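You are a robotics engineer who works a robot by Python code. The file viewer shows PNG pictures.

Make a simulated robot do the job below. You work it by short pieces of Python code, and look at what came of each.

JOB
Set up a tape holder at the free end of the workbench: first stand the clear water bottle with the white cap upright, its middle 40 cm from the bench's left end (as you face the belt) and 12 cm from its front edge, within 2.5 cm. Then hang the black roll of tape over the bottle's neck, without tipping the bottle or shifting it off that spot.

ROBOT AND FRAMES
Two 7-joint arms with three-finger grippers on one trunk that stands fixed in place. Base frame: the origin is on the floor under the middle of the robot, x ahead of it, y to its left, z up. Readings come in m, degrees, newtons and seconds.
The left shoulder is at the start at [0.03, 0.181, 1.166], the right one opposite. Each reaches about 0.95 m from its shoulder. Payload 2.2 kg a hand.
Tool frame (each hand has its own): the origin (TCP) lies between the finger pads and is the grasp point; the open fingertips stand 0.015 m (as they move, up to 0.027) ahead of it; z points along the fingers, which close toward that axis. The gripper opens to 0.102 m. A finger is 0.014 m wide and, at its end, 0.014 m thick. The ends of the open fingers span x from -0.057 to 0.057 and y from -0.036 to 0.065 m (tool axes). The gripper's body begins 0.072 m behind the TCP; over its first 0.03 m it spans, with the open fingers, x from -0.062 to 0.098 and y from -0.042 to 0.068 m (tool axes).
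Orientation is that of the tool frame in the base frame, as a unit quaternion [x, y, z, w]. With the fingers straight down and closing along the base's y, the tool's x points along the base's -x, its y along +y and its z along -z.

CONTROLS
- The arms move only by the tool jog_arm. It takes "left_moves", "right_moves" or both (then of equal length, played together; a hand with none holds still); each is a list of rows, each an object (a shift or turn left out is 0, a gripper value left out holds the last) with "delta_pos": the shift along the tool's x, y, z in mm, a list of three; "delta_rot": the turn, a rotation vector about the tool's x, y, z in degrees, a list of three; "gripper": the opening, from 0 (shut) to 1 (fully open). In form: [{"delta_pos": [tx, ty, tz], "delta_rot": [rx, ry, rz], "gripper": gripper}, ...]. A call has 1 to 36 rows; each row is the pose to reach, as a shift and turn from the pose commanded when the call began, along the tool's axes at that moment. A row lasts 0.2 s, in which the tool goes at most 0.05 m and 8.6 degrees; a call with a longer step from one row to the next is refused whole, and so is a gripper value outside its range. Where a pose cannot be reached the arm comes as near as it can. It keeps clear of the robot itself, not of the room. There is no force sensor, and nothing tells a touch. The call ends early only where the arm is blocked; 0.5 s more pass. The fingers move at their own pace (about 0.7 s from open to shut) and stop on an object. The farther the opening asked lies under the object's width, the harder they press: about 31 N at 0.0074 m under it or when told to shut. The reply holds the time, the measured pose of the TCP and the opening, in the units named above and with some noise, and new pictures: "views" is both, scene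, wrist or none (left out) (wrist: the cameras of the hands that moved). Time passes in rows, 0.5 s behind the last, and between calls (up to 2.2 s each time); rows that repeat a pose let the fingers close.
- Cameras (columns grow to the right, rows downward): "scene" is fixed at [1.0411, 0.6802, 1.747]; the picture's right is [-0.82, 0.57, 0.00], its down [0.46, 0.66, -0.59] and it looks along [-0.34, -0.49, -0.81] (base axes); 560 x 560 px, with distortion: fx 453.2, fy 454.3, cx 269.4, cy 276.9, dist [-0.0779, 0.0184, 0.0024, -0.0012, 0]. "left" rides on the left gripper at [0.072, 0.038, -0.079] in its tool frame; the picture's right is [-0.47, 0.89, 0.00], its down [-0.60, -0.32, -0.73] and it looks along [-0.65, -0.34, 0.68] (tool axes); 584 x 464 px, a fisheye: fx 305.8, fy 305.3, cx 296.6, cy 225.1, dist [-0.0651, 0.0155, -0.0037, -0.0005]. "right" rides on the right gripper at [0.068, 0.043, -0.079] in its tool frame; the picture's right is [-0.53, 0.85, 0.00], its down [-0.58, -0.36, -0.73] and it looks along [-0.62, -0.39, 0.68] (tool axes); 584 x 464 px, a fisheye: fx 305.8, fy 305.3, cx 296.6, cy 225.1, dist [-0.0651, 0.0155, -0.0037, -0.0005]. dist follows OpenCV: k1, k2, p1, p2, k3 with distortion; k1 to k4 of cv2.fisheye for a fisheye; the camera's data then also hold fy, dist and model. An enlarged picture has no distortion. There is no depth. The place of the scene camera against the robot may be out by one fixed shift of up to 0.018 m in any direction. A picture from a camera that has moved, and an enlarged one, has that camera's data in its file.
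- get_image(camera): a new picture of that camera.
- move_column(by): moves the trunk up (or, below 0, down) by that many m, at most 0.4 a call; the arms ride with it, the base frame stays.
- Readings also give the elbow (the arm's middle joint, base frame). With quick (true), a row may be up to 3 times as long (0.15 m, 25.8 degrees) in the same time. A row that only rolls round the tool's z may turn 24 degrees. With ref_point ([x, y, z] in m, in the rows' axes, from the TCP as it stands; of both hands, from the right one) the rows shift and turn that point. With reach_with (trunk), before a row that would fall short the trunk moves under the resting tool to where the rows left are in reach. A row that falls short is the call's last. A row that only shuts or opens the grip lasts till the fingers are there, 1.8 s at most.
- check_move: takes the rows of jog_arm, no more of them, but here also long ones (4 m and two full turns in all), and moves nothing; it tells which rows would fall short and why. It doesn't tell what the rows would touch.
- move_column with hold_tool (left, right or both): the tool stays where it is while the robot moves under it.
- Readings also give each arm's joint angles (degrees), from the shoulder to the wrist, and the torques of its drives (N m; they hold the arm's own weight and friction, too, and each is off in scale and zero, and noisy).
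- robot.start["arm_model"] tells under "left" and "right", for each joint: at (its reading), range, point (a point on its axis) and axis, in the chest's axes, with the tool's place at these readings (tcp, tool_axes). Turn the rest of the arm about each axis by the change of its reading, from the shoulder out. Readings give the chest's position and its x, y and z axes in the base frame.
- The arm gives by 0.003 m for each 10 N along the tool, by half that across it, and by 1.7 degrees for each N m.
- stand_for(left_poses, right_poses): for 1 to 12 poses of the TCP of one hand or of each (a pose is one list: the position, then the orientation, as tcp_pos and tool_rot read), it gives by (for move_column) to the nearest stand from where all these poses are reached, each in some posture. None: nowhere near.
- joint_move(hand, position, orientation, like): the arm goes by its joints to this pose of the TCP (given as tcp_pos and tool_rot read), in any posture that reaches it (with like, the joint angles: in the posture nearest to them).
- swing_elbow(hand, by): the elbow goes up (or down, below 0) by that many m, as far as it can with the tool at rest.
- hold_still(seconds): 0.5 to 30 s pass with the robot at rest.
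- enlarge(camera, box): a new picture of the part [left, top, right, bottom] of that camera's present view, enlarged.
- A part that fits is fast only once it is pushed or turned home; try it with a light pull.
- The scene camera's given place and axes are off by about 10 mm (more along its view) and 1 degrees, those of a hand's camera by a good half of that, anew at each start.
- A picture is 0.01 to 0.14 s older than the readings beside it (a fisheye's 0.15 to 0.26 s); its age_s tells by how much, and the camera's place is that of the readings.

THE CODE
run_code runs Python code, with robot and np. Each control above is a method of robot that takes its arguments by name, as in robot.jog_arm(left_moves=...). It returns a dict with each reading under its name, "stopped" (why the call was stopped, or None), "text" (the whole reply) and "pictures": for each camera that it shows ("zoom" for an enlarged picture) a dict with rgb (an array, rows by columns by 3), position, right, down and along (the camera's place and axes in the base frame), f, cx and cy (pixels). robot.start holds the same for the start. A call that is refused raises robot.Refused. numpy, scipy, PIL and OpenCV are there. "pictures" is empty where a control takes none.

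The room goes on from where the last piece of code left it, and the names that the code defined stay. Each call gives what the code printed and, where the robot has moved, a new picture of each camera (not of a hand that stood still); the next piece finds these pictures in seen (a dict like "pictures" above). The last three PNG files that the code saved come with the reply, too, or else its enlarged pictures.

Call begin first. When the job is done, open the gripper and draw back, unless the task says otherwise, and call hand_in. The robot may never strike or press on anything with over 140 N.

Request:
begin()

```text
The code runs in /workdir/runs/start0.
time: 0.0
left_tcp_pos: [0.5794, 0.3434, 1.1948]
left_tool_rot: [0.001, 1.0, 0.0, 0.0]
left_opening: 0.1003
left_joint angles: [6.6, 23.9, 5.0, 70.0, -20.3, 79.2, -3.1]
left_joint torques: [-6.91, -18.0, -13.67, -9.04, 0.02, 0.07, 0.22]
left_elbow: [0.2279, 0.3125, 1.454]
right_tcp_pos: [0.5953, -0.2588, 1.1597]
right_tool_rot: [0.0, 1.0, 0.0, 0.0]
right_opening: 0.0995
right_joint angles: [-0.5, 26.2, 7.7, 73.0, -20.8, 74.1, 6.4]
right_joint torques: [-8.08, -17.68, -15.68, -6.03, 0.25, -0.05, -0.03]
right_elbow: [0.2482, -0.2831, 1.4478]
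trunk travel left (down, up): [-0.25, 0.29]
chest position: [0.0032, 0.0004, 1.1633]
chest axes: [[1.0, -0.0002, -0.0035], [0.0002, 1.0, -0.0003], [0.0035, 0.0003, 1.0]]
at 0 s; pictures: scene, right, left
```

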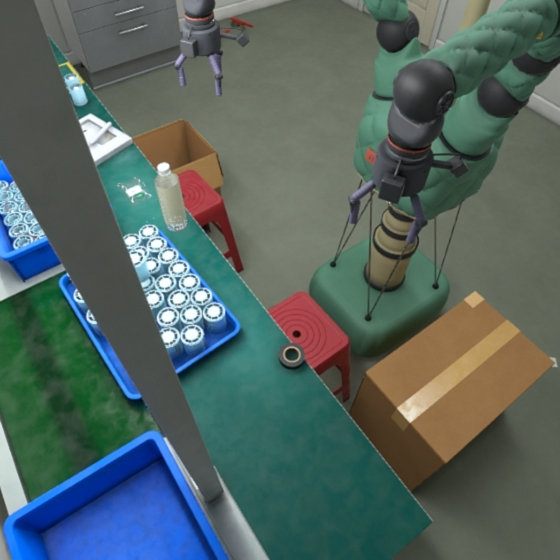

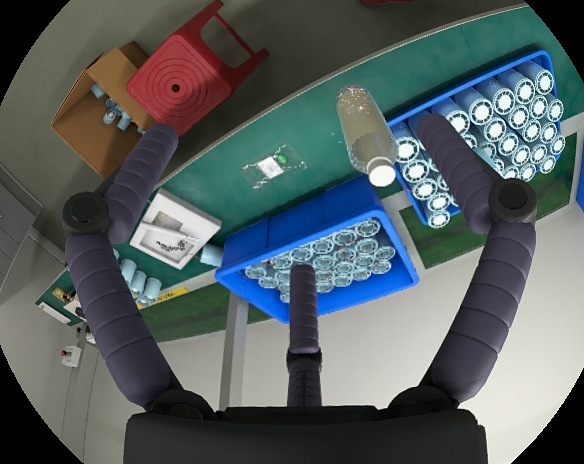

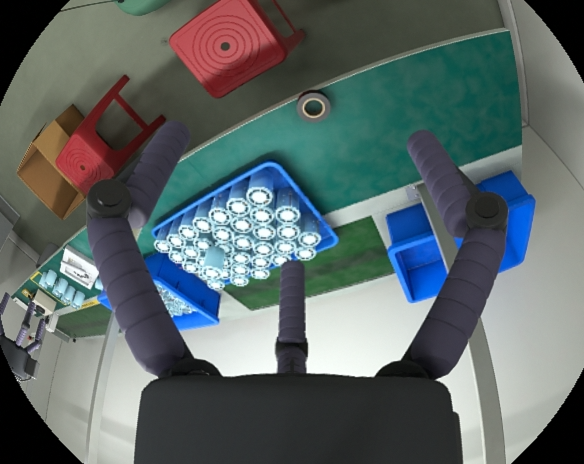

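```python
s=robot.start
for k,v in s.items():
    if k not in('pictures','text'): print(k,v)
for k,p in s['pictures'].items():
    print(k,{a:b for a,b in p.items() if a!='rgb'})
from PIL import Image
for k,p in s['pictures'].items():
    Image.fromarray(p['rgb']).resize((p['rgb'].shape[1]*2,p['rgb'].shape[0]*2),Image.LANCZOS).save(f's_{k}.png')
```

```text
stopped None
time 0.0
left_tcp_pos [0.5794, 0.3434, 1.1948]
left_tool_rot [0.001, 1.0, 0.0, 0.0]
left_opening 0.1003
left_joint angles [6.6, 23.9, 5.0, 70.0, -20.3, 79.2, -3.1]
left_joint torques [-6.91, -18.0, -13.67, -9.04, 0.02, 0.07, 0.22]
left_elbow [0.2279, 0.3125, 1.454]
right_tcp_pos [0.5953, -0.2588, 1.1597]
right_tool_rot [0.0, 1.0, 0.0, 0.0]
right_opening 0.0995
right_joint angles [-0.5, 26.2, 7.7, 73.0, -20.8, 74.1, 6.4]
right_joint torques [-8.08, -17.68, -15.68, -6.03, 0.25, -0.05, -0.03]
right_elbow [0.2482, -0.2831, 1.4478]
trunk travel left (down, up) [-0.25, 0.29]
chest position [0.0032, 0.0004, 1.1633]
chest axes [[1.0, -0.0002, -0.0035], [0.0002, 1.0, -0.0003], [0.0035, 0.0003, 1.0]]
arm_model {'left': {'at': [6.57, 23.92, 5.04, 70.01, -20.27, 79.19, -3.09], 'range': [[-129.0, 129.0], [-84.0, 118.0], [-26.0, 95.0], [2.0, 147.0], [-164.0, 164.0], [-115.0, 115.0], [-172.0, 172.0]], 'point': [[0.0265, 0.1235, -0.1559], [0.026, 0.1809, 0.0015], [0.1008, 0.2477, 0.1595], [0.2234, 0.3109, 0.2917], [0.3378, 0.3302, 0.3066], [0.5686, 0.3427, 0.2639], [0.569, 0.3427, 0.1939]], 'axis': [[-0.0033, 0.3427, 0.9395], [-0.1133, 0.9333, -0.3408], [-0.1133, 0.9333, -0.3408], [-0.1133, 0.9333, -0.3408], [-0.9819, -0.0528, 0.1818], [-0.0538, 0.9986, -0.0001], [-0.0059, -0.0002, 1.0]], 'slides': [False, False, False, False, False, False, False], 'tcp': [0.5699, 0.3427, 0.0354], 'tool_axes': [[-1.0, 0.0002, -0.0059],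 [0.0002, 1.0, 0.0002], [0.0059, 0.0002, -1.0]]}, 'right': {'at': [-0.46, 26.2, 7.74, 72.98, -20.84, 74.15, 6.37], 'range': [[-129.0, 129.0], [-84.0, 118.0], [-26.0, 95.0], [2.0, 147.0], [-164.0, 164.0], [-115.0, 115.0], [-172.0, 172.0]], 'point': [[0.0265, -0.1241, -0.1559], [0.026, -0.1816, 0.0014], [0.1081, -0.2386, 0.1597], [0.2437, -0.2835, 0.2865], [0.3605, -0.2841, 0.2911], [0.5856, -0.2589, 0.2283], [0.586, -0.2588, 0.1583]], 'axis': [[0.0033, 0.3431, -0.9393], [-0.0093, 0.9393, 0.3431], [-0.0093, 0.9393, 0.3431], [-0.0093, 0.9393, 0.3431], [0.9576, 0.1071, -0.2673], [-0.1111, 0.9938, 0.0003], [0.0059, 0.001, -1.0]], 'slides': [False, False, False, False, False, False, False], 'tcp': [0.5869, -0.2587, -0.0002], 'tool_axes': [[-1.0, -0.0001, -0.0059], [-0.0001, 1.0, 0.001], [0.0059, 0.001, -1.0]]}}
scene {'position': array([1.0411, 0.6802, 1.747 ]), 'right': array([-0.8225,  0.5687,  0.    ]), 'down': array([ 0.4582,  0.6627, -0.5923]), 'along': array([-0.3369, -0.4872, -0.8057]), 'f': 453.2, 'cx': 269.4, 'cy': 276.9, 'fy': 454.3, 'dist': array([-0.0779,  0.0184,  0.0024, -0.0012,  0.    ]), 'model': 'radial', 'age_s': 0.024}
right {'position': array([ 0.5275, -0.2139,  1.2382]), 'right': array([5.336e-01, 8.457e-01, 1.000e-04]), 'down': array([ 0.5775, -0.3645,  0.7305]), 'along': array([ 0.6178, -0.3897, -0.6829]), 'f': 305.8, 'cx': 296.6, 'cy': 225.1, 'fy': 305.3, 'dist': array([-0.0651,  0.0155, -0.0037, -0.0005]), 'model': 'fisheye', 'age_s': 0.204}
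left {'position': array([0.5054, 0.3812, 1.2709]), 'right': array([ 0.4652,  0.8852, -0.0011]), 'down': array([ 0.6047, -0.3169,  0.7306]), 'along': array([ 0.6465, -0.3405, -0.6827]), 'f': 305.8, 'cx': 296.6, 'cy': 225.1, 'fy': 305.3, 'dist': array([-0.0651,  0.0155, -0.0037, -0.0005]), 'model': 'fisheye', 'age_s': 0.227}
at 0 s; pictures: s_scene.png, s_right.png, s_left.png
```

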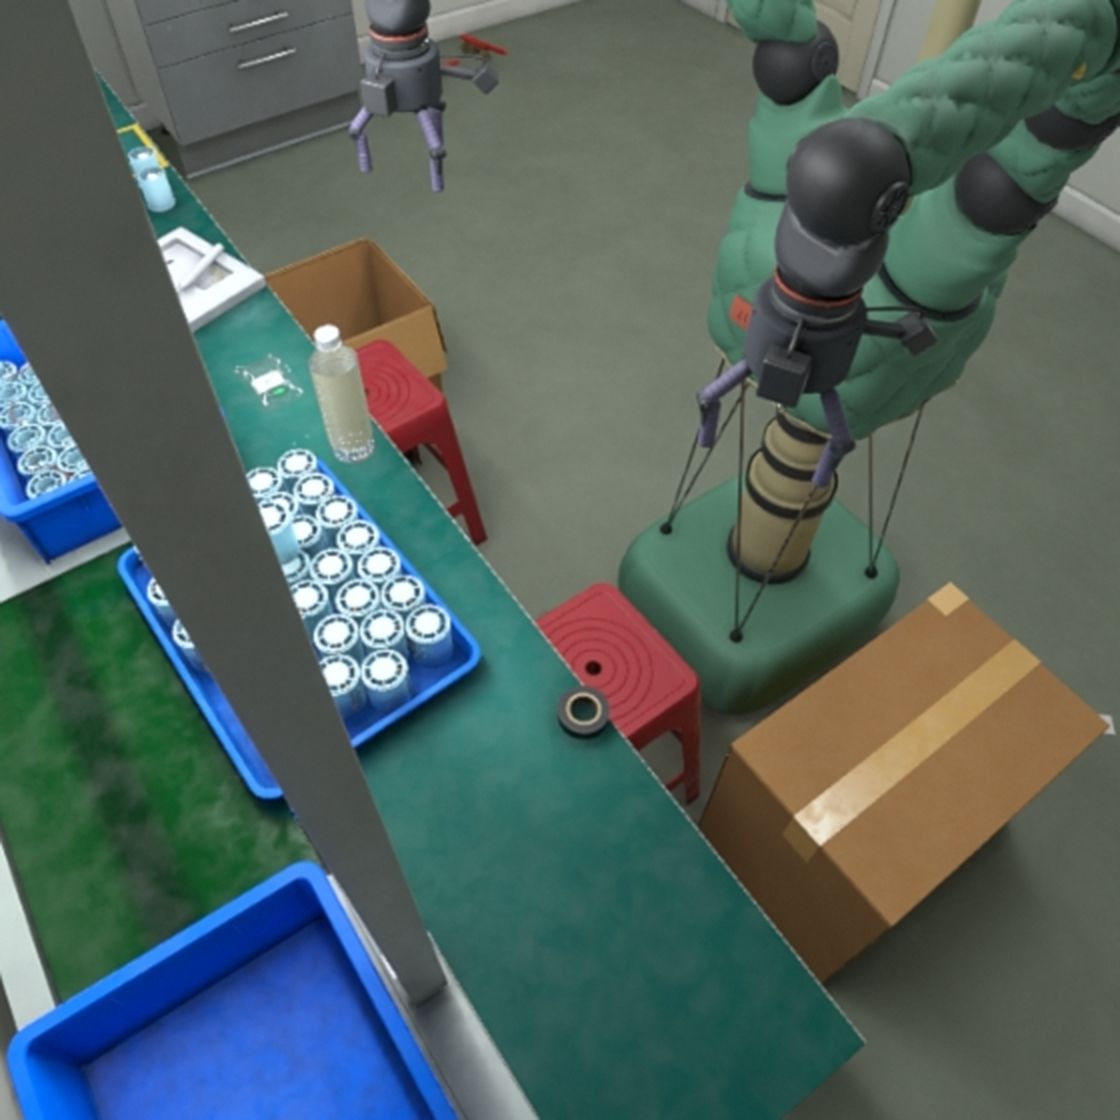

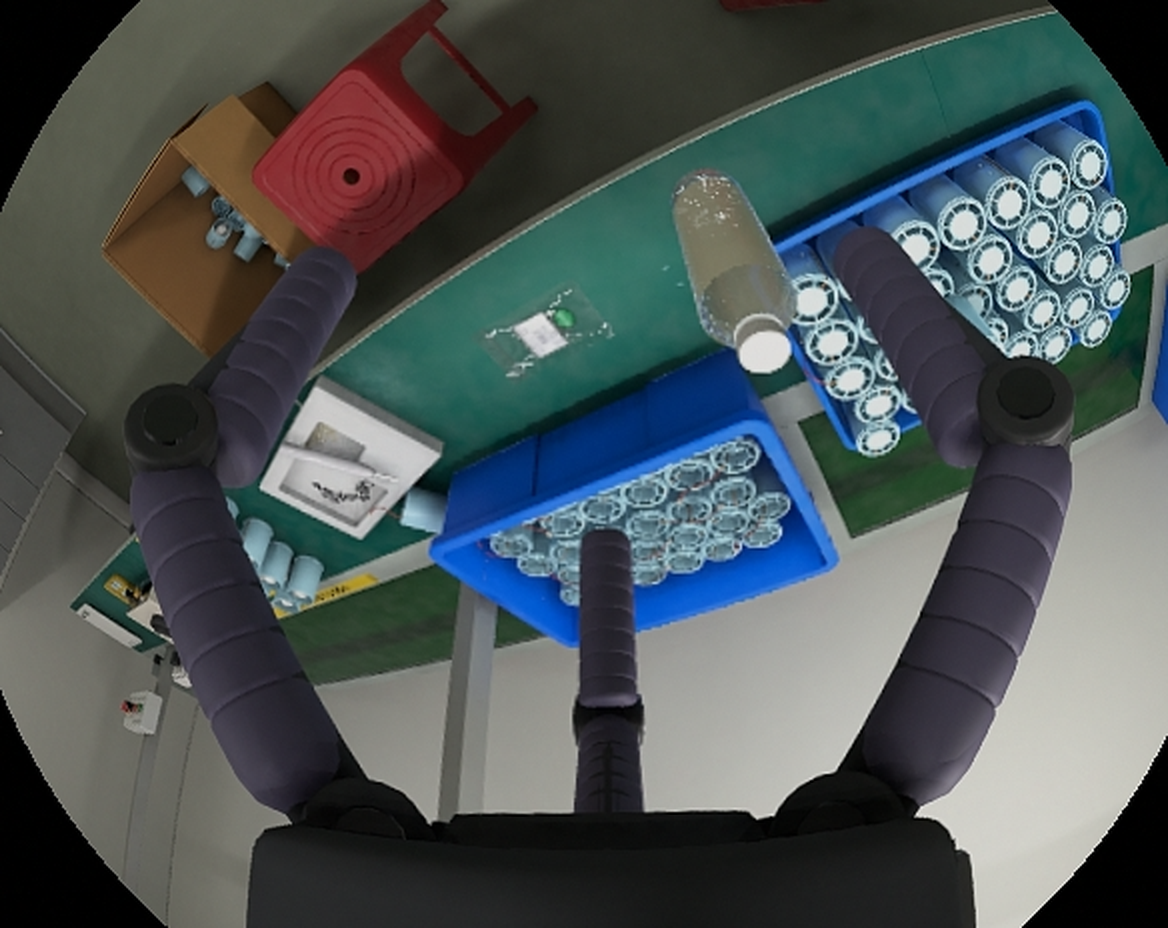

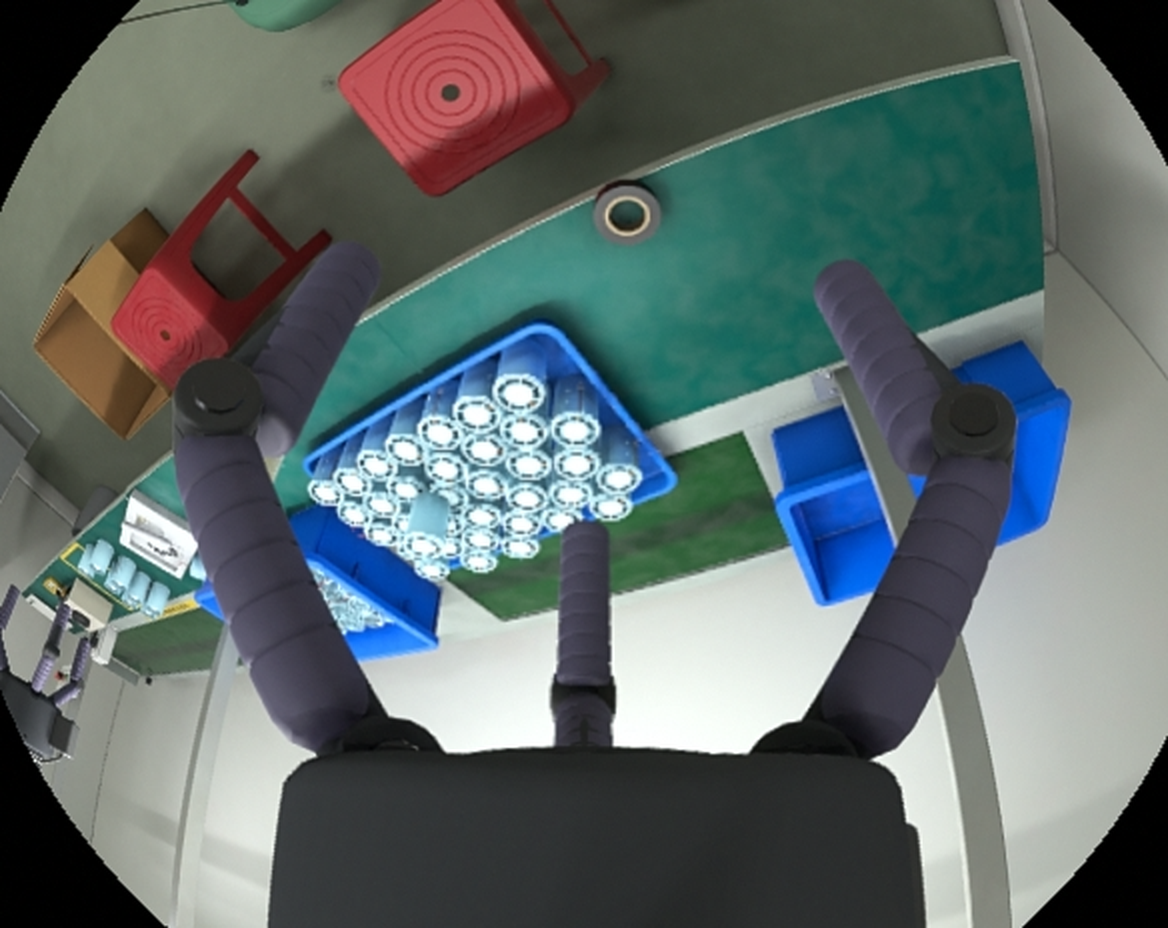

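```python
import cv2
from scipy.spatial.transform import Rotation as Rot
def KD(p):
    K=np.array([[p['f'],0,p['cx']],[0,p.get('fy',p['f']),p['cy']],[0,0,1.]])
    return K,np.array(p.get('dist',[0,0,0,0,0]),float)
def RM(p):
    M=np.array([p['right'],p['down'],p['along']],float).T
    U,_,Vt=np.linalg.svd(M); return U@Vt
def ray(p,u,v):
    K,D=KD(p); pt=np.array([[[u,v]]],float)
    if p.get('model')=='fisheye':
        xd=(u-K[0,2])/K[0,0]; yd=(v-K[1,2])/K[1,1]; rd=np.hypot(xd,yd); th=rd
        for _ in range(30):
            f=th*(1+D[0]*th**2+D[1]*th**4+D[2]*th**6+D[3]*th**8)-rd
            df=1+3*D[0]*th**2+5*D[1]*th**4+7*D[2]*th**6+9*D[3]*th**8
            th-=f/df
        d=np.array([np.sin(th)*xd/max(rd,1e-9),np.sin(th)*yd/max(rd,1e-9),np.cos(th)])
    else:
        n=cv2.undistortPoints(pt,K,D)[0,0]; d=np.array([n[0],n[1],1.])
    d=RM(p)@d; return np.array(p['position'],float),d/np.linalg.norm(d)
def proj(p,X):
    K,D=KD(p); X=np.atleast_2d(np.array(X,float)); c=(X-p['position'])@RM(p)
    if p.get('model')=='fisheye':
        r=np.hypot(c[:,0],c[:,1]); th=np.arctan2(r,c[:,2]); rd=th*(1+D[0]*th**2+D[1]*th**4+D[2]*th**6+D[3]*th**8)
        o=np.c_[K[0,0]*rd*c[:,0]/np.maximum(r,1e-9)+K[0,2],K[1,1]*rd*c[:,1]/np.maximum(r,1e-9)+K[1,2]]
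    else:
        o=cv2.projectPoints(c,np.zeros(3),np.zeros(3),K,D)[0][:,0]
    return o
def onz(p,u,v,z):
    o,d=ray(p,u,v); return o+d*(z-o[2])/d[2]
def tri(rs):
    A=np.zeros((3,3));b=np.zeros(3)
    for o,d in rs:
        M=np.eye(3)-np.outer(d,d);A+=M;b+=M@o
    X=np.linalg.solve(A,b)
    return X,[float(np.linalg.norm(np.cross(X-o,d))) for o,d in rs]
np.set_printoptions(precision=4,suppress=True)
S0=robot.start['pictures']
sc,l0,r0=S0['scene'],S0['left'],S0['right']
print('tape',tri([ray(sc,291.5,354.5),ray(l0,313.5,107)]))
print('corner',tri([ray(sc,432,521),ray(l0,509.5,31)]))
print('cap',tri([ray(sc,163.5,166),ray(r0,382,175)]))
print('bag',tri([ray(sc,134,190),ray(r0,270,167)]))
print('stoolhole',tri([ray(sc,296.5,333.5),ray(l0,225.5,46)]))
z=robot.enlarge(camera='scene',box=[120,140,220,240]); Image.fromarray(z['pictures']['zoom']['rgb']).save('a.png')
print({a:b for a,b in z['pictures']['zoom'].items() if a!='rgb'},z['pictures']['zoom']['rgb'].shape)
z=robot.enlarge(camera='left',box=[275,65,355,145]); Image.fromarray(z['pictures']['zoom']['rgb']).save('b.png')
z=robot.enlarge(camera='right',box=[305,70,435,200]); Image.fromarray(z['pictures']['zoom']['rgb']).save('c.png')
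```

```text
tape (array([0.7201, 0.3042, 0.7704]), [0.003323393265031673, 0.0033233932650315063])
corner (array([0.702 , 0.7538, 0.7418]), [0.0074439477290551784, 0.007443947729054995])
cap (array([ 0.7431, -0.2385,  0.9773]), [0.0021921234000386405, 0.002192123400038673])
bag (array([ 0.7895, -0.4387,  0.7657]), [0.0011136232751793136, 0.0011136232751793886])
stoolhole (array([0.5659, 0.1418, 0.4758]), [0.002800638006596791, 0.002800638006596688])
{'position': array([1.0411, 0.6802, 1.747 ]), 'right': array([-0.8225,  0.5687,  0.    ]), 'down': array([ 0.4582,  0.6627, -0.5923]), 'along': array([-0.3369, -0.4872, -0.8057]), 'f': 2483.1, 'cx': 831.1, 'cy': 761.7, 'age_s': 0.024} (560, 560, 3)
at 0 s; pictures: a.png, b.png, c.png
```

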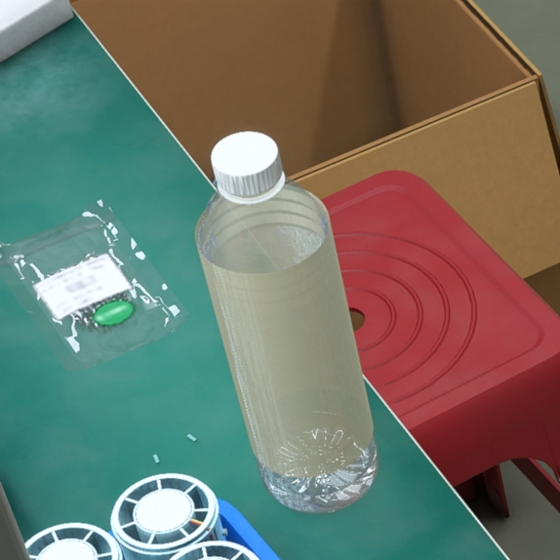

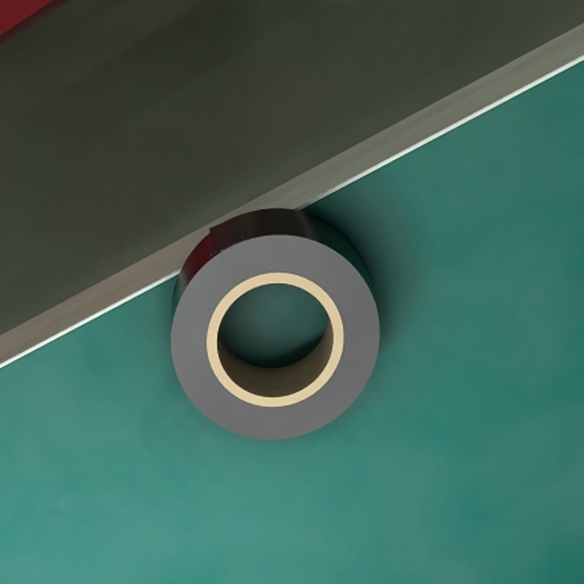

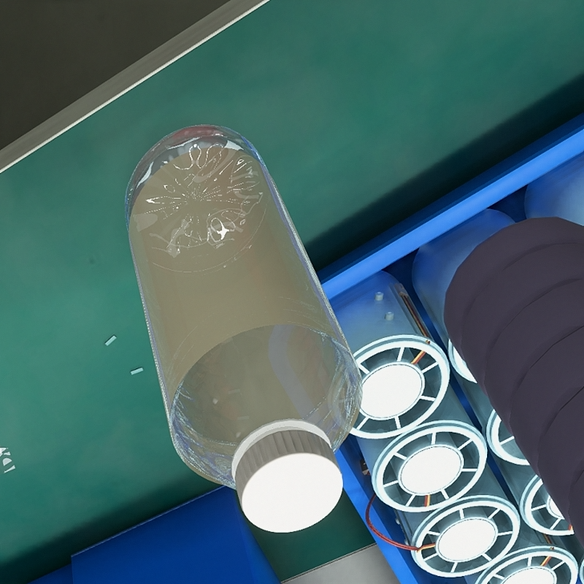

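```python
for uv in [(432,521),(394,560),(350,414),(320,377),(260,303),(200,228),(133,139)]:
    print('scene',uv,onz(sc,*uv,0.75))
for uv in [(509.5,31),(450,43),(400,57),(350,76),(280,104),(200,150),(522,145),(521,100)]:
    print('left',uv,onz(l0,*uv,0.75))
print('post',onz(sc,212,498,0.75),onz(l0,415,192,0.75))
def Rtool(az,tilt,roll=0):
    # tool z: tilted from straight down by `tilt` toward azimuth az; roll about tool z
    R0=np.array([[-1,0,0],[0,1,0],[0,0,-1.]])
    return Rot.from_euler('z',az,degrees=True).as_matrix()@Rot.from_euler('y',-tilt,degrees=True).as_matrix()@R0@Rot.from_euler('z',roll,degrees=True).as_matrix()
def pose(p,R): return [float(a) for a in p]+[float(a) for a in Rot.from_matrix(R).as_quat()]
for t in [0,10,15,18,20,22,25,30,45]:
    r=robot.stand_for(left_poses=[pose([0.81,0.35,0.98],Rtool(12,t))])
    print(t,r['text'][:200])
```

```text
scene (432, 521) [0.6994 0.7588 0.75  ]
scene (394, 560) [0.8086 0.7644 0.75  ]
scene (350, 414) [0.692  0.4945 0.75  ]
scene (320, 377) [0.6921 0.3854 0.75  ]
scene (260, 303) [0.6926 0.1329 0.75  ]
scene (200, 228) [ 0.6915 -0.1883  0.75  ]
scene (133, 139) [ 0.6775 -0.7047  0.75  ]
left (509.5, 31) [0.7027 0.7413 0.75  ]
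left (450, 43) [0.7002 0.5911 0.75  ]
left (400, 57) [0.6987 0.4848 0.75  ]
left (350, 76) [0.7005 0.3846 0.75  ]
left (280, 104) [0.6959 0.2461 0.75  ]
left (200, 150) [0.7021 0.0499 0.75  ]
left (522, 145) [1.0001 0.7419 0.75  ]
left (521, 100) [0.8707 0.7448 0.75  ]
post [1.0367 0.4689 0.75  ] [1.027  0.4239 0.75  ]
0 by: None
10 by: None
15 by: None
18 by: None
20 by: None
22 by: None
25 by: None
30 by: 0.0
45 by: 0.0
at 0 s; pictures: scene
```

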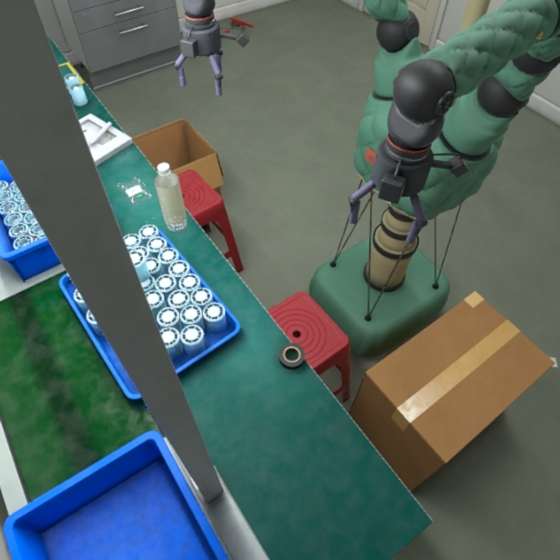

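```python
from scipy.spatial.transform import Slerp
last={'r':robot.start}
def upd(r):
    if 'left_tcp_pos' in r: last['r']=r
    return r
def cur(h):
    r=last['r']; return np.array(r[h+'_tcp_pos']),Rot.from_quat(r[h+'_tool_rot']).as_matrix()
def rows_to(h,p,R,grip=None,v=0.03,w=6.,ease=True,n=None):
    p0,R0=cur(h)
    if p is None: p=p0
    if R is None: R=R0
    dp=R0.T@(np.array(p)-p0)*1000; rv=Rot.from_matrix(R0.T@R).as_rotvec(degrees=True)
    k=1.5 if ease else 1
    if n is None: n=int(max(1,np.ceil(k*np.linalg.norm(dp)/1000/v),np.ceil(k*np.linalg.norm(rv)/w)))
    rows=[]
    for i in range(1,n+1):
        s=i/n
        if ease: s=s*s*(3-2*s)
        row={'delta_pos':[float(a) for a in dp*s],'delta_rot':[float(a) for a in rv*s]}
        if grip is not None: row['gripper']=float(grip)
        rows.append(row)
    return rows
def move(h,p=None,R=None,grip=None,v=0.04,w=8.,verbose=True,**kw):
    p0,R0=cur(h)
    if p is None: p=p0
    if R is None: R=R0
    p=np.array(p,float)
    rows=rows_to(h,p,R,grip,v,w)
    if len(rows)>36:
        rv=Rot.from_matrix(R0.T@R).as_rotvec()
        r=move(h,(p0+p)/2,R0@Rot.from_rotvec(rv/2).as_matrix(),grip,v,w,verbose,**kw)
        if r['stopped']: return r
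        return move(h,p,R,grip,v,w,verbose,**kw)
    r=upd(robot.jog_arm(**{h+'_moves':rows},**kw))
    p1,R1=cur(h)
    if verbose or r['stopped']: print(h,'at',p1,'err mm',np.round((p1-p)*1000,1),'rot',np.round(Rot.from_matrix(R1@R.T).as_rotvec(degrees=True),1),'open',r[h+'_opening'],'stop',r['stopped'])
    return r
def check(h,p,R):
    rows=rows_to(h,p,R,None,0.04,8.,ease=False)
    if len(rows)>36: rows=rows_to(h,p,R,None,ease=False,n=36)
    return robot.check_move(**{h+'_moves':rows})['text']
def shot(cam):
    r=upd(robot.get_image(camera=cam)); return r['pictures'][cam]
def zoom(cam,box,fn=None):
    r=robot.enlarge(camera=cam,box=[int(round(b)) for b in box]); p=r['pictures']['zoom']
    if fn: Image.fromarray(p['rgb']).save(fn)
    return p
def save(p,fn,k=2):
    a=p['rgb'] if isinstance(p,dict) else p
    Image.fromarray(a).resize((int(a.shape[1]*k),int(a.shape[0]*k)),Image.LANCZOS).save(fn)
r=robot.get_image(camera='left'); print(r.keys()); print(r['text'])
print(check('left',[0.64,0.34,1.0],Rtool(0,0)))
print(check('left',[0.66,0.55,1.0],Rtool(30,15)))
```

```text
dict_keys(['stopped', 'text', 'taken', 'pictures'])
taken
every row is in reach
every row is in reach
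at 0 s; pictures: scene
```

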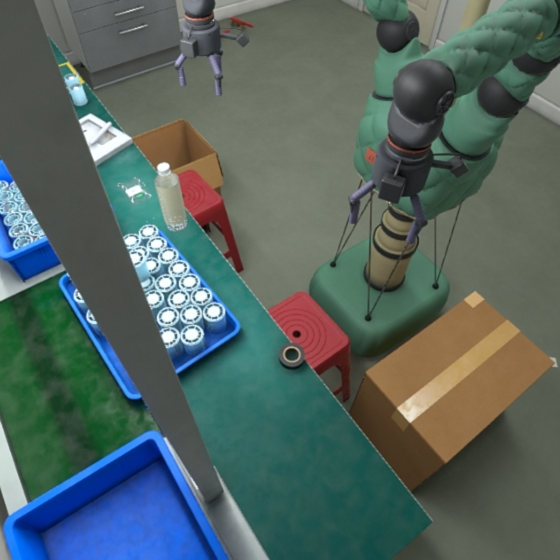

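```python
views=[]
def record(h,name=None):
    rs=[upd(robot.hold_still(seconds=0.5)) for _ in range(3)]
    P=np.mean([r[h+'_tcp_pos'] for r in rs],0); R=Rot.from_quat([r[h+'_tool_rot'] for r in rs]).mean().as_matrix()
    p=dict(shot(h)); p['P']=P;p['R']=R;p['hand']=h;p['name']=name;p['open']=rs[-1][h+'_opening']
    views.append(p); return p
v=record('left','L0')
print(v['P'],v['R'].T@(v['position']-v['P']),v['R'].T@RM(v))
move('left',[0.64,0.34,1.0],Rtool(0,0)); v=record('left','L1'); save(v,'a.png')
print(v['P'],v['R'].T@(v['position']-v['P']),v['R'].T@RM(v))
move('left',[0.64,0.55,1.0],Rtool(40,0)); v=record('left','L2'); save(v,'b.png')
print(v['P'],v['R'].T@(v['position']-v['P']),v['R'].T@RM(v))
```

```text
[0.5794 0.3435 1.195 ] [ 0.0739  0.0376 -0.0756] [[-0.4634 -0.6061 -0.6464]
 [ 0.8861 -0.3155 -0.3395]
 [ 0.0018 -0.7301  0.6833]]
left at [0.6365 0.3396 1.0015] err mm [-3.5 -0.4  1.5] rot [ 0.   0.  -0.1] open 0.1003 stop None
[0.6364 0.3396 1.0015] [ 0.0725  0.0387 -0.0788] [[-0.4625 -0.6069 -0.6464]
 [ 0.8866 -0.3156 -0.3382]
 [ 0.0012 -0.7295  0.684 ]]
left at [0.641  0.5489 1.    ] err mm [ 1.  -1.1  0. ] rot [-0.1 -0.   0.2] open 0.1003 stop None
[0.6411 0.5487 1.0001] [ 0.07    0.0402 -0.0781] [[-0.4668 -0.6031 -0.6468]
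 [ 0.8844 -0.3186 -0.3412]
 [-0.0003 -0.7313  0.6821]]
at 11 s; pictures: scene, left, a.png, b.png
```

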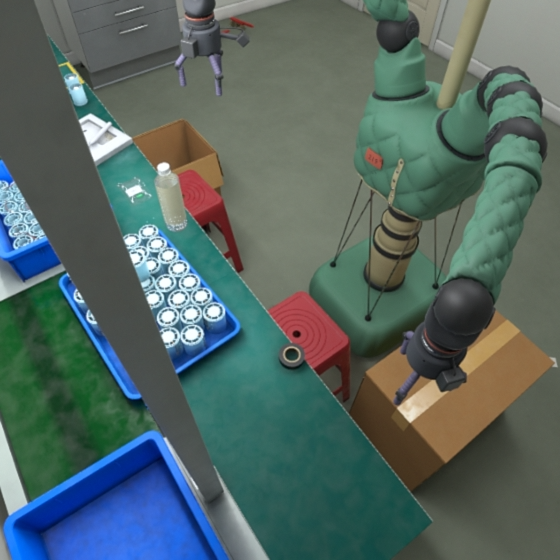

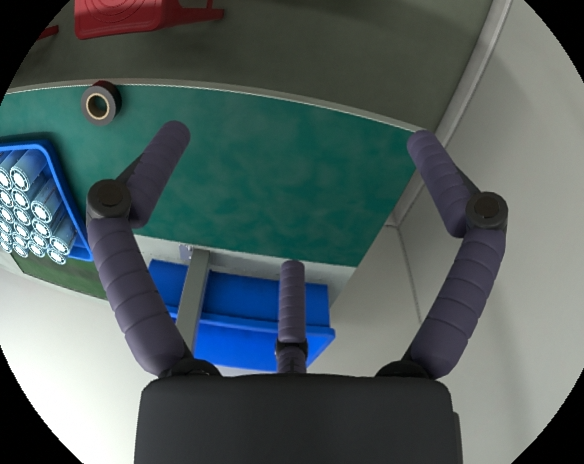

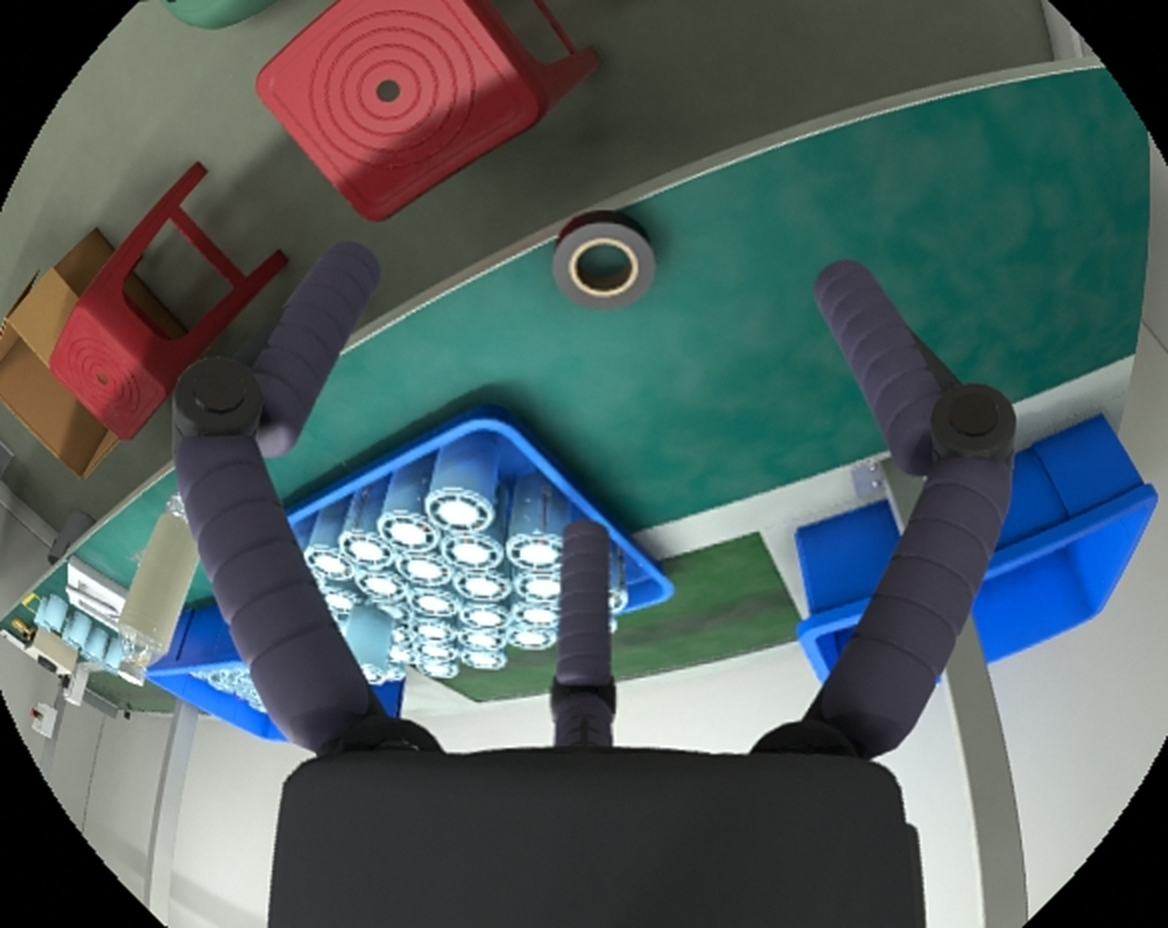

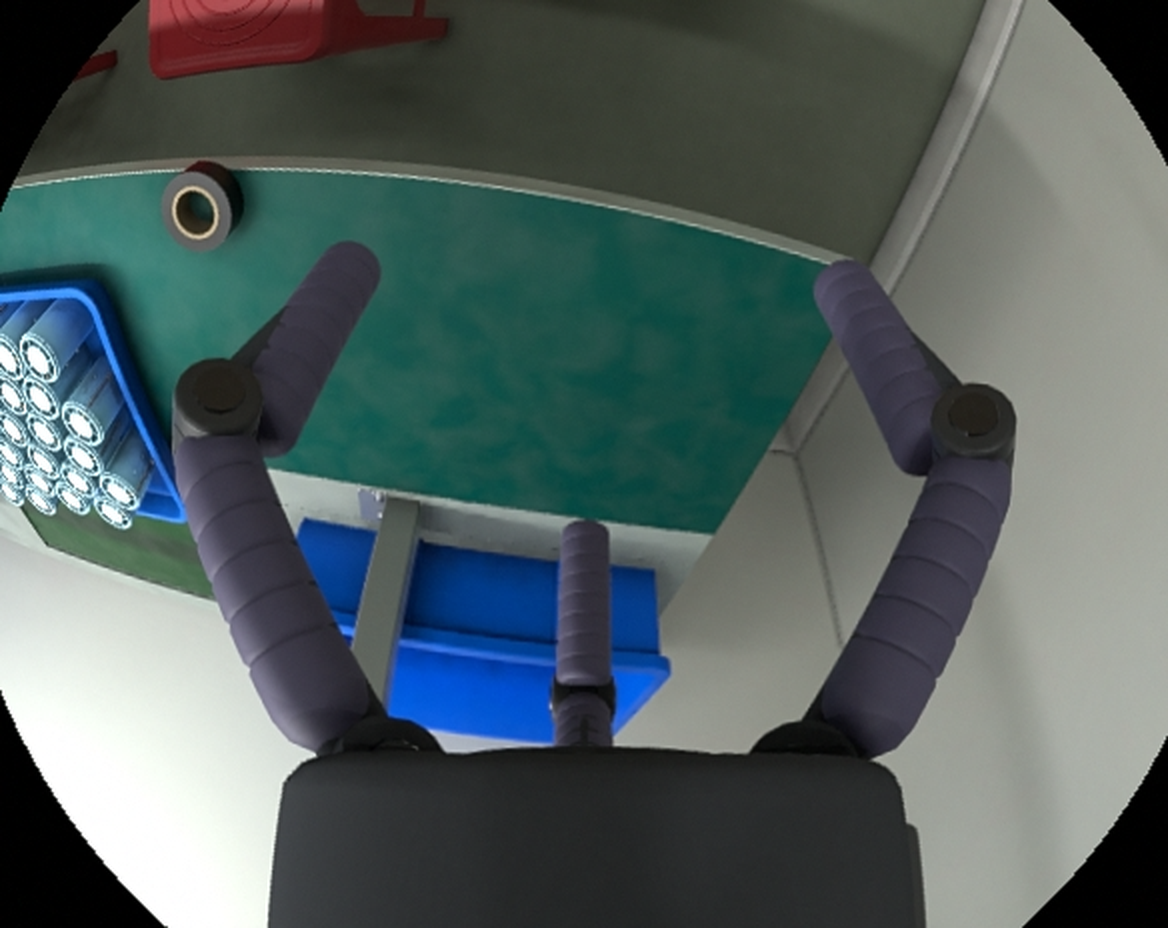

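```python
for i in range(5):
    r=upd(robot.hold_still(seconds=1.0)); p=shot('left')
    print(r['time'],r['left_tcp_pos'],r['left_tool_rot'],p['position'],p['along'],r['chest position'])
print(r['text'])
```

```text
11.6 [0.6411, 0.5487, 1.0001] [-0.344, 0.939, -0.001, 0.0] [0.5616 0.5343 1.0782] [ 0.7146  0.1562 -0.6819] [0.0033, 0.0002, 1.1647]
12.6 [0.6411, 0.5487, 1.0001] [-0.344, 0.939, -0.001, 0.0] [0.5616 0.5343 1.0782] [ 0.7146  0.1562 -0.6819] [0.0033, 0.0002, 1.1647]
13.6 [0.6411, 0.5487, 1.0001] [-0.344, 0.939, -0.001, 0.0] [0.5616 0.5343 1.0782] [ 0.7146  0.1561 -0.6819] [0.0033, 0.0002, 1.1647]
14.6 [0.6411, 0.5487, 1.0001] [-0.344, 0.939, -0.001, 0.0] [0.5616 0.5343 1.0782] [ 0.7146  0.1561 -0.6819] [0.0033, 0.0002, 1.1647]
15.6 [0.6411, 0.5487, 1.0001] [-0.344, 0.939, -0.001, 0.0] [0.5616 0.5343 1.0782] [ 0.7146  0.1562 -0.6819] [0.0033, 0.0002, 1.1647]
time: 15.6
left_tcp_pos: [0.6411, 0.5487, 1.0001]
left_tool_rot: [-0.344, 0.939, -0.001, 0.0]
left_opening: 0.1003
left_joint angles: [28.0, 59.5, -1.9, 34.4, -17.9, 78.6, 14.2]
left_joint torques: [-9.66, -25.44, -17.44, -9.65, -0.1, -0.01, 0.14]
left_elbow: [0.328, 0.3854, 1.2646]
right_tcp_pos: [0.5945, -0.2562, 1.1603]
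right_tool_rot: [0.0, 1.0, 0.0, 0.0]
right_opening: 0.0995
right_joint angles: [-0.5, 26.1, 7.8, 73.1, -20.8, 74.2, 6.4]
right_joint torques: [-7.84, -17.89, -15.95, -5.99, 0.23, -0.04, 0.03]
right_elbow: [0.2502, -0.2821, 1.4518]
trunk travel left (down, up): [-0.25, 0.29]
chest position: [0.0033, 0.0002, 1.1647]
chest axes: [[1.0, 0.0, -0.0038], [0.0, 1.0, -0.0009], [0.0038, 0.0009, 1.0]]
at 16 s; pictures: scene
```

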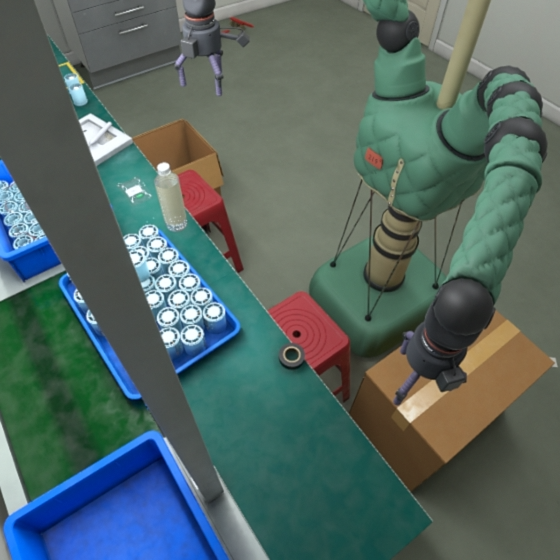

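```python
p=shot('right'); print('right cam now',p['position'],p['along'],'start',r0['position'],r0['along'])
for i in range(6):
    d=[10,0,0] if i%2==0 else [-10,0,0]
    r=upd(robot.jog_arm(left_moves=[{'delta_pos':d},{'delta_pos':d},{'delta_pos':d}])); p=shot('left'); q=shot('right')
    print(r['left_tcp_pos'],r['left_tool_rot'],p['position'],p['along'],'| R',r['right_tcp_pos'],q['position'],q['along'])
```

```text
right cam now [ 0.5258 -0.2121  1.2384] [ 0.6157 -0.3911 -0.684 ] start [ 0.5275 -0.2139  1.2382] [ 0.6178 -0.3897 -0.6829]
[0.6338, 0.543, 1.0002] [-0.344, 0.939, -0.001, 0.0] [0.5539 0.5266 1.0773] [ 0.7155  0.1562 -0.6809] | R [0.5948, -0.2562, 1.1602] [ 0.526  -0.212   1.2383] [ 0.6155 -0.3911 -0.6842]
[0.6418, 0.5491, 1.0007] [-0.344, 0.939, -0.001, 0.0] [0.5602 0.5335 1.0781] [ 0.7142  0.1551 -0.6825] | R [0.5943, -0.2562, 1.1605] [ 0.5255 -0.2121  1.2386] [ 0.616  -0.3911 -0.6837]
[0.635, 0.5434, 1.0007] [-0.344, 0.939, 0.0, 0.0] [0.554  0.5261 1.0787] [ 0.7137  0.1573 -0.6826] | R [0.5948, -0.2562, 1.1601] [ 0.526  -0.2121  1.2383] [ 0.6154 -0.3911 -0.6842]
[0.6393, 0.5497, 0.9993] [-0.344, 0.939, -0.001, 0.0] [0.5602 0.5316 1.0777] [ 0.7137  0.1547 -0.6831] | R [0.5944, -0.2562, 1.1604] [ 0.5256 -0.212   1.2385] [ 0.616  -0.3911 -0.6838]
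[0.6327, 0.5434, 0.9994] [-0.344, 0.939, 0.0, 0.0] [0.5543 0.5263 1.0764] [ 0.7137  0.1571 -0.6826] | R [0.5948, -0.2562, 1.1601] [ 0.5261 -0.212   1.2382] [ 0.6154 -0.3911 -0.6842]
[0.641, 0.5497, 0.9999] [-0.344, 0.939, -0.001, 0.0] [0.5619 0.5315 1.0774] [ 0.7138  0.1568 -0.6826] | R [0.5944, -0.2562, 1.1604] [ 0.5256 -0.212   1.2385] [ 0.616  -0.3911 -0.6838]
at 21 s; pictures: scene
```

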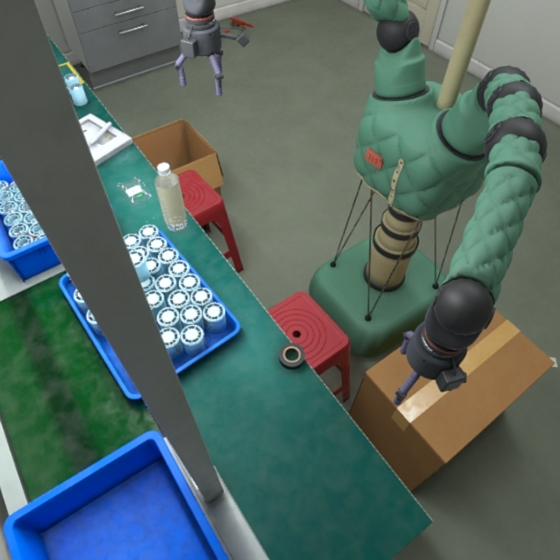

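```python
def record(h,name=None):
    r=upd(robot.hold_still(seconds=0.5))
    P,R=cur(h)
    p=dict(shot(h)); p['P']=P;p['R']=R;p['hand']=h;p['name']=name;p['open']=r[h+'_opening']; p['z']={}
    views.append(p); return p
def zoom_at(v,key,X,size):
    u=proj(v,X)[0]; d=np.linalg.norm(np.array(X)-v['position']); s=max(40,size/d*v['f']/2)
    box=[u[0]-s,u[1]-s,u[0]+s,u[1]+s]
    if box[0]<0 or box[1]<0 or box[2]>584 or box[3]>464: return None
    z=zoom(v['hand'],box); v['z'][key]=z; return z
TAPE=np.array([0.72,0.304,0.77]); CORN=np.array([0.70,0.745,0.75])
def montage(ims,fn,cols=3,sz=400):
    ims=[np.array(Image.fromarray(i).resize((sz,int(sz*i.shape[0]/i.shape[1])),Image.LANCZOS)) for i in ims]
    H=max(i.shape[0] for i in ims); rows=(len(ims)+cols-1)//cols
    M=np.zeros((rows*H,cols*sz,3),np.uint8)
    for k,i in enumerate(ims): M[(k//cols)*H:(k//cols)*H+i.shape[0],(k%cols)*sz:(k%cols+1)*sz]=i
    Image.fromarray(M).save(fn)
plan=[([0.60,0.62,0.98],Rtool(40,10,-25)),([0.62,0.55,1.0],Rtool(30,0,-60)),([0.68,0.42,0.95],Rtool(10,10,40)),([0.68,0.33,0.92],Rtool(10,10,90)),([0.68,0.30,0.90],Rtool(10,5,0)),([0.68,0.24,0.95],Rtool(10,10,-60))]
new=[]
for i,(p,R) in enumerate(plan):
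    t=check('left',p,R)
    if 'every row is in reach' not in t: print(i,t); continue
    move('left',p,R); v=record('left',f'L{3+i}'); zoom_at(v,'tape',TAPE,0.12); zoom_at(v,'corner',CORN,0.12); new.append(v)
montage([v['rgb'] for v in new],'a.png',3,500)
montage([z['rgb'] for v in new for z in v['z'].values()],'b.png',4,350)
```

```text
left at [0.5993 0.6191 0.9775] err mm [-0.7 -0.9 -2.5] rot [-0.1  0.  -0.2] open 0.1003 stop None
left at [0.6197 0.5511 1.0021] err mm [-0.3  1.1  2.1] rot [ 0.2 -0.1 -0.2] open 0.1003 stop None
left at [0.6813 0.4205 0.9501] err mm [1.3 0.5 0.1] rot [-0.1  0.1  0.3] open 0.1003 stop None
left at [0.6789 0.3304 0.9199] err mm [-1.1  0.4 -0.1] rot [0.2 0.1 0.1] open 0.1003 stop None
left at [0.6805 0.2994 0.8998] err mm [ 0.5 -0.6 -0.2] rot [-0.2  0.1  0.1] open 0.1003 stop None
left at [0.679  0.2397 0.9499] err mm [-1.  -0.3 -0.1] rot [ 0.3 -0.2 -0.4] open 0.1003 stop None
at 42 s; pictures: scene, left, a.png, b.png
```

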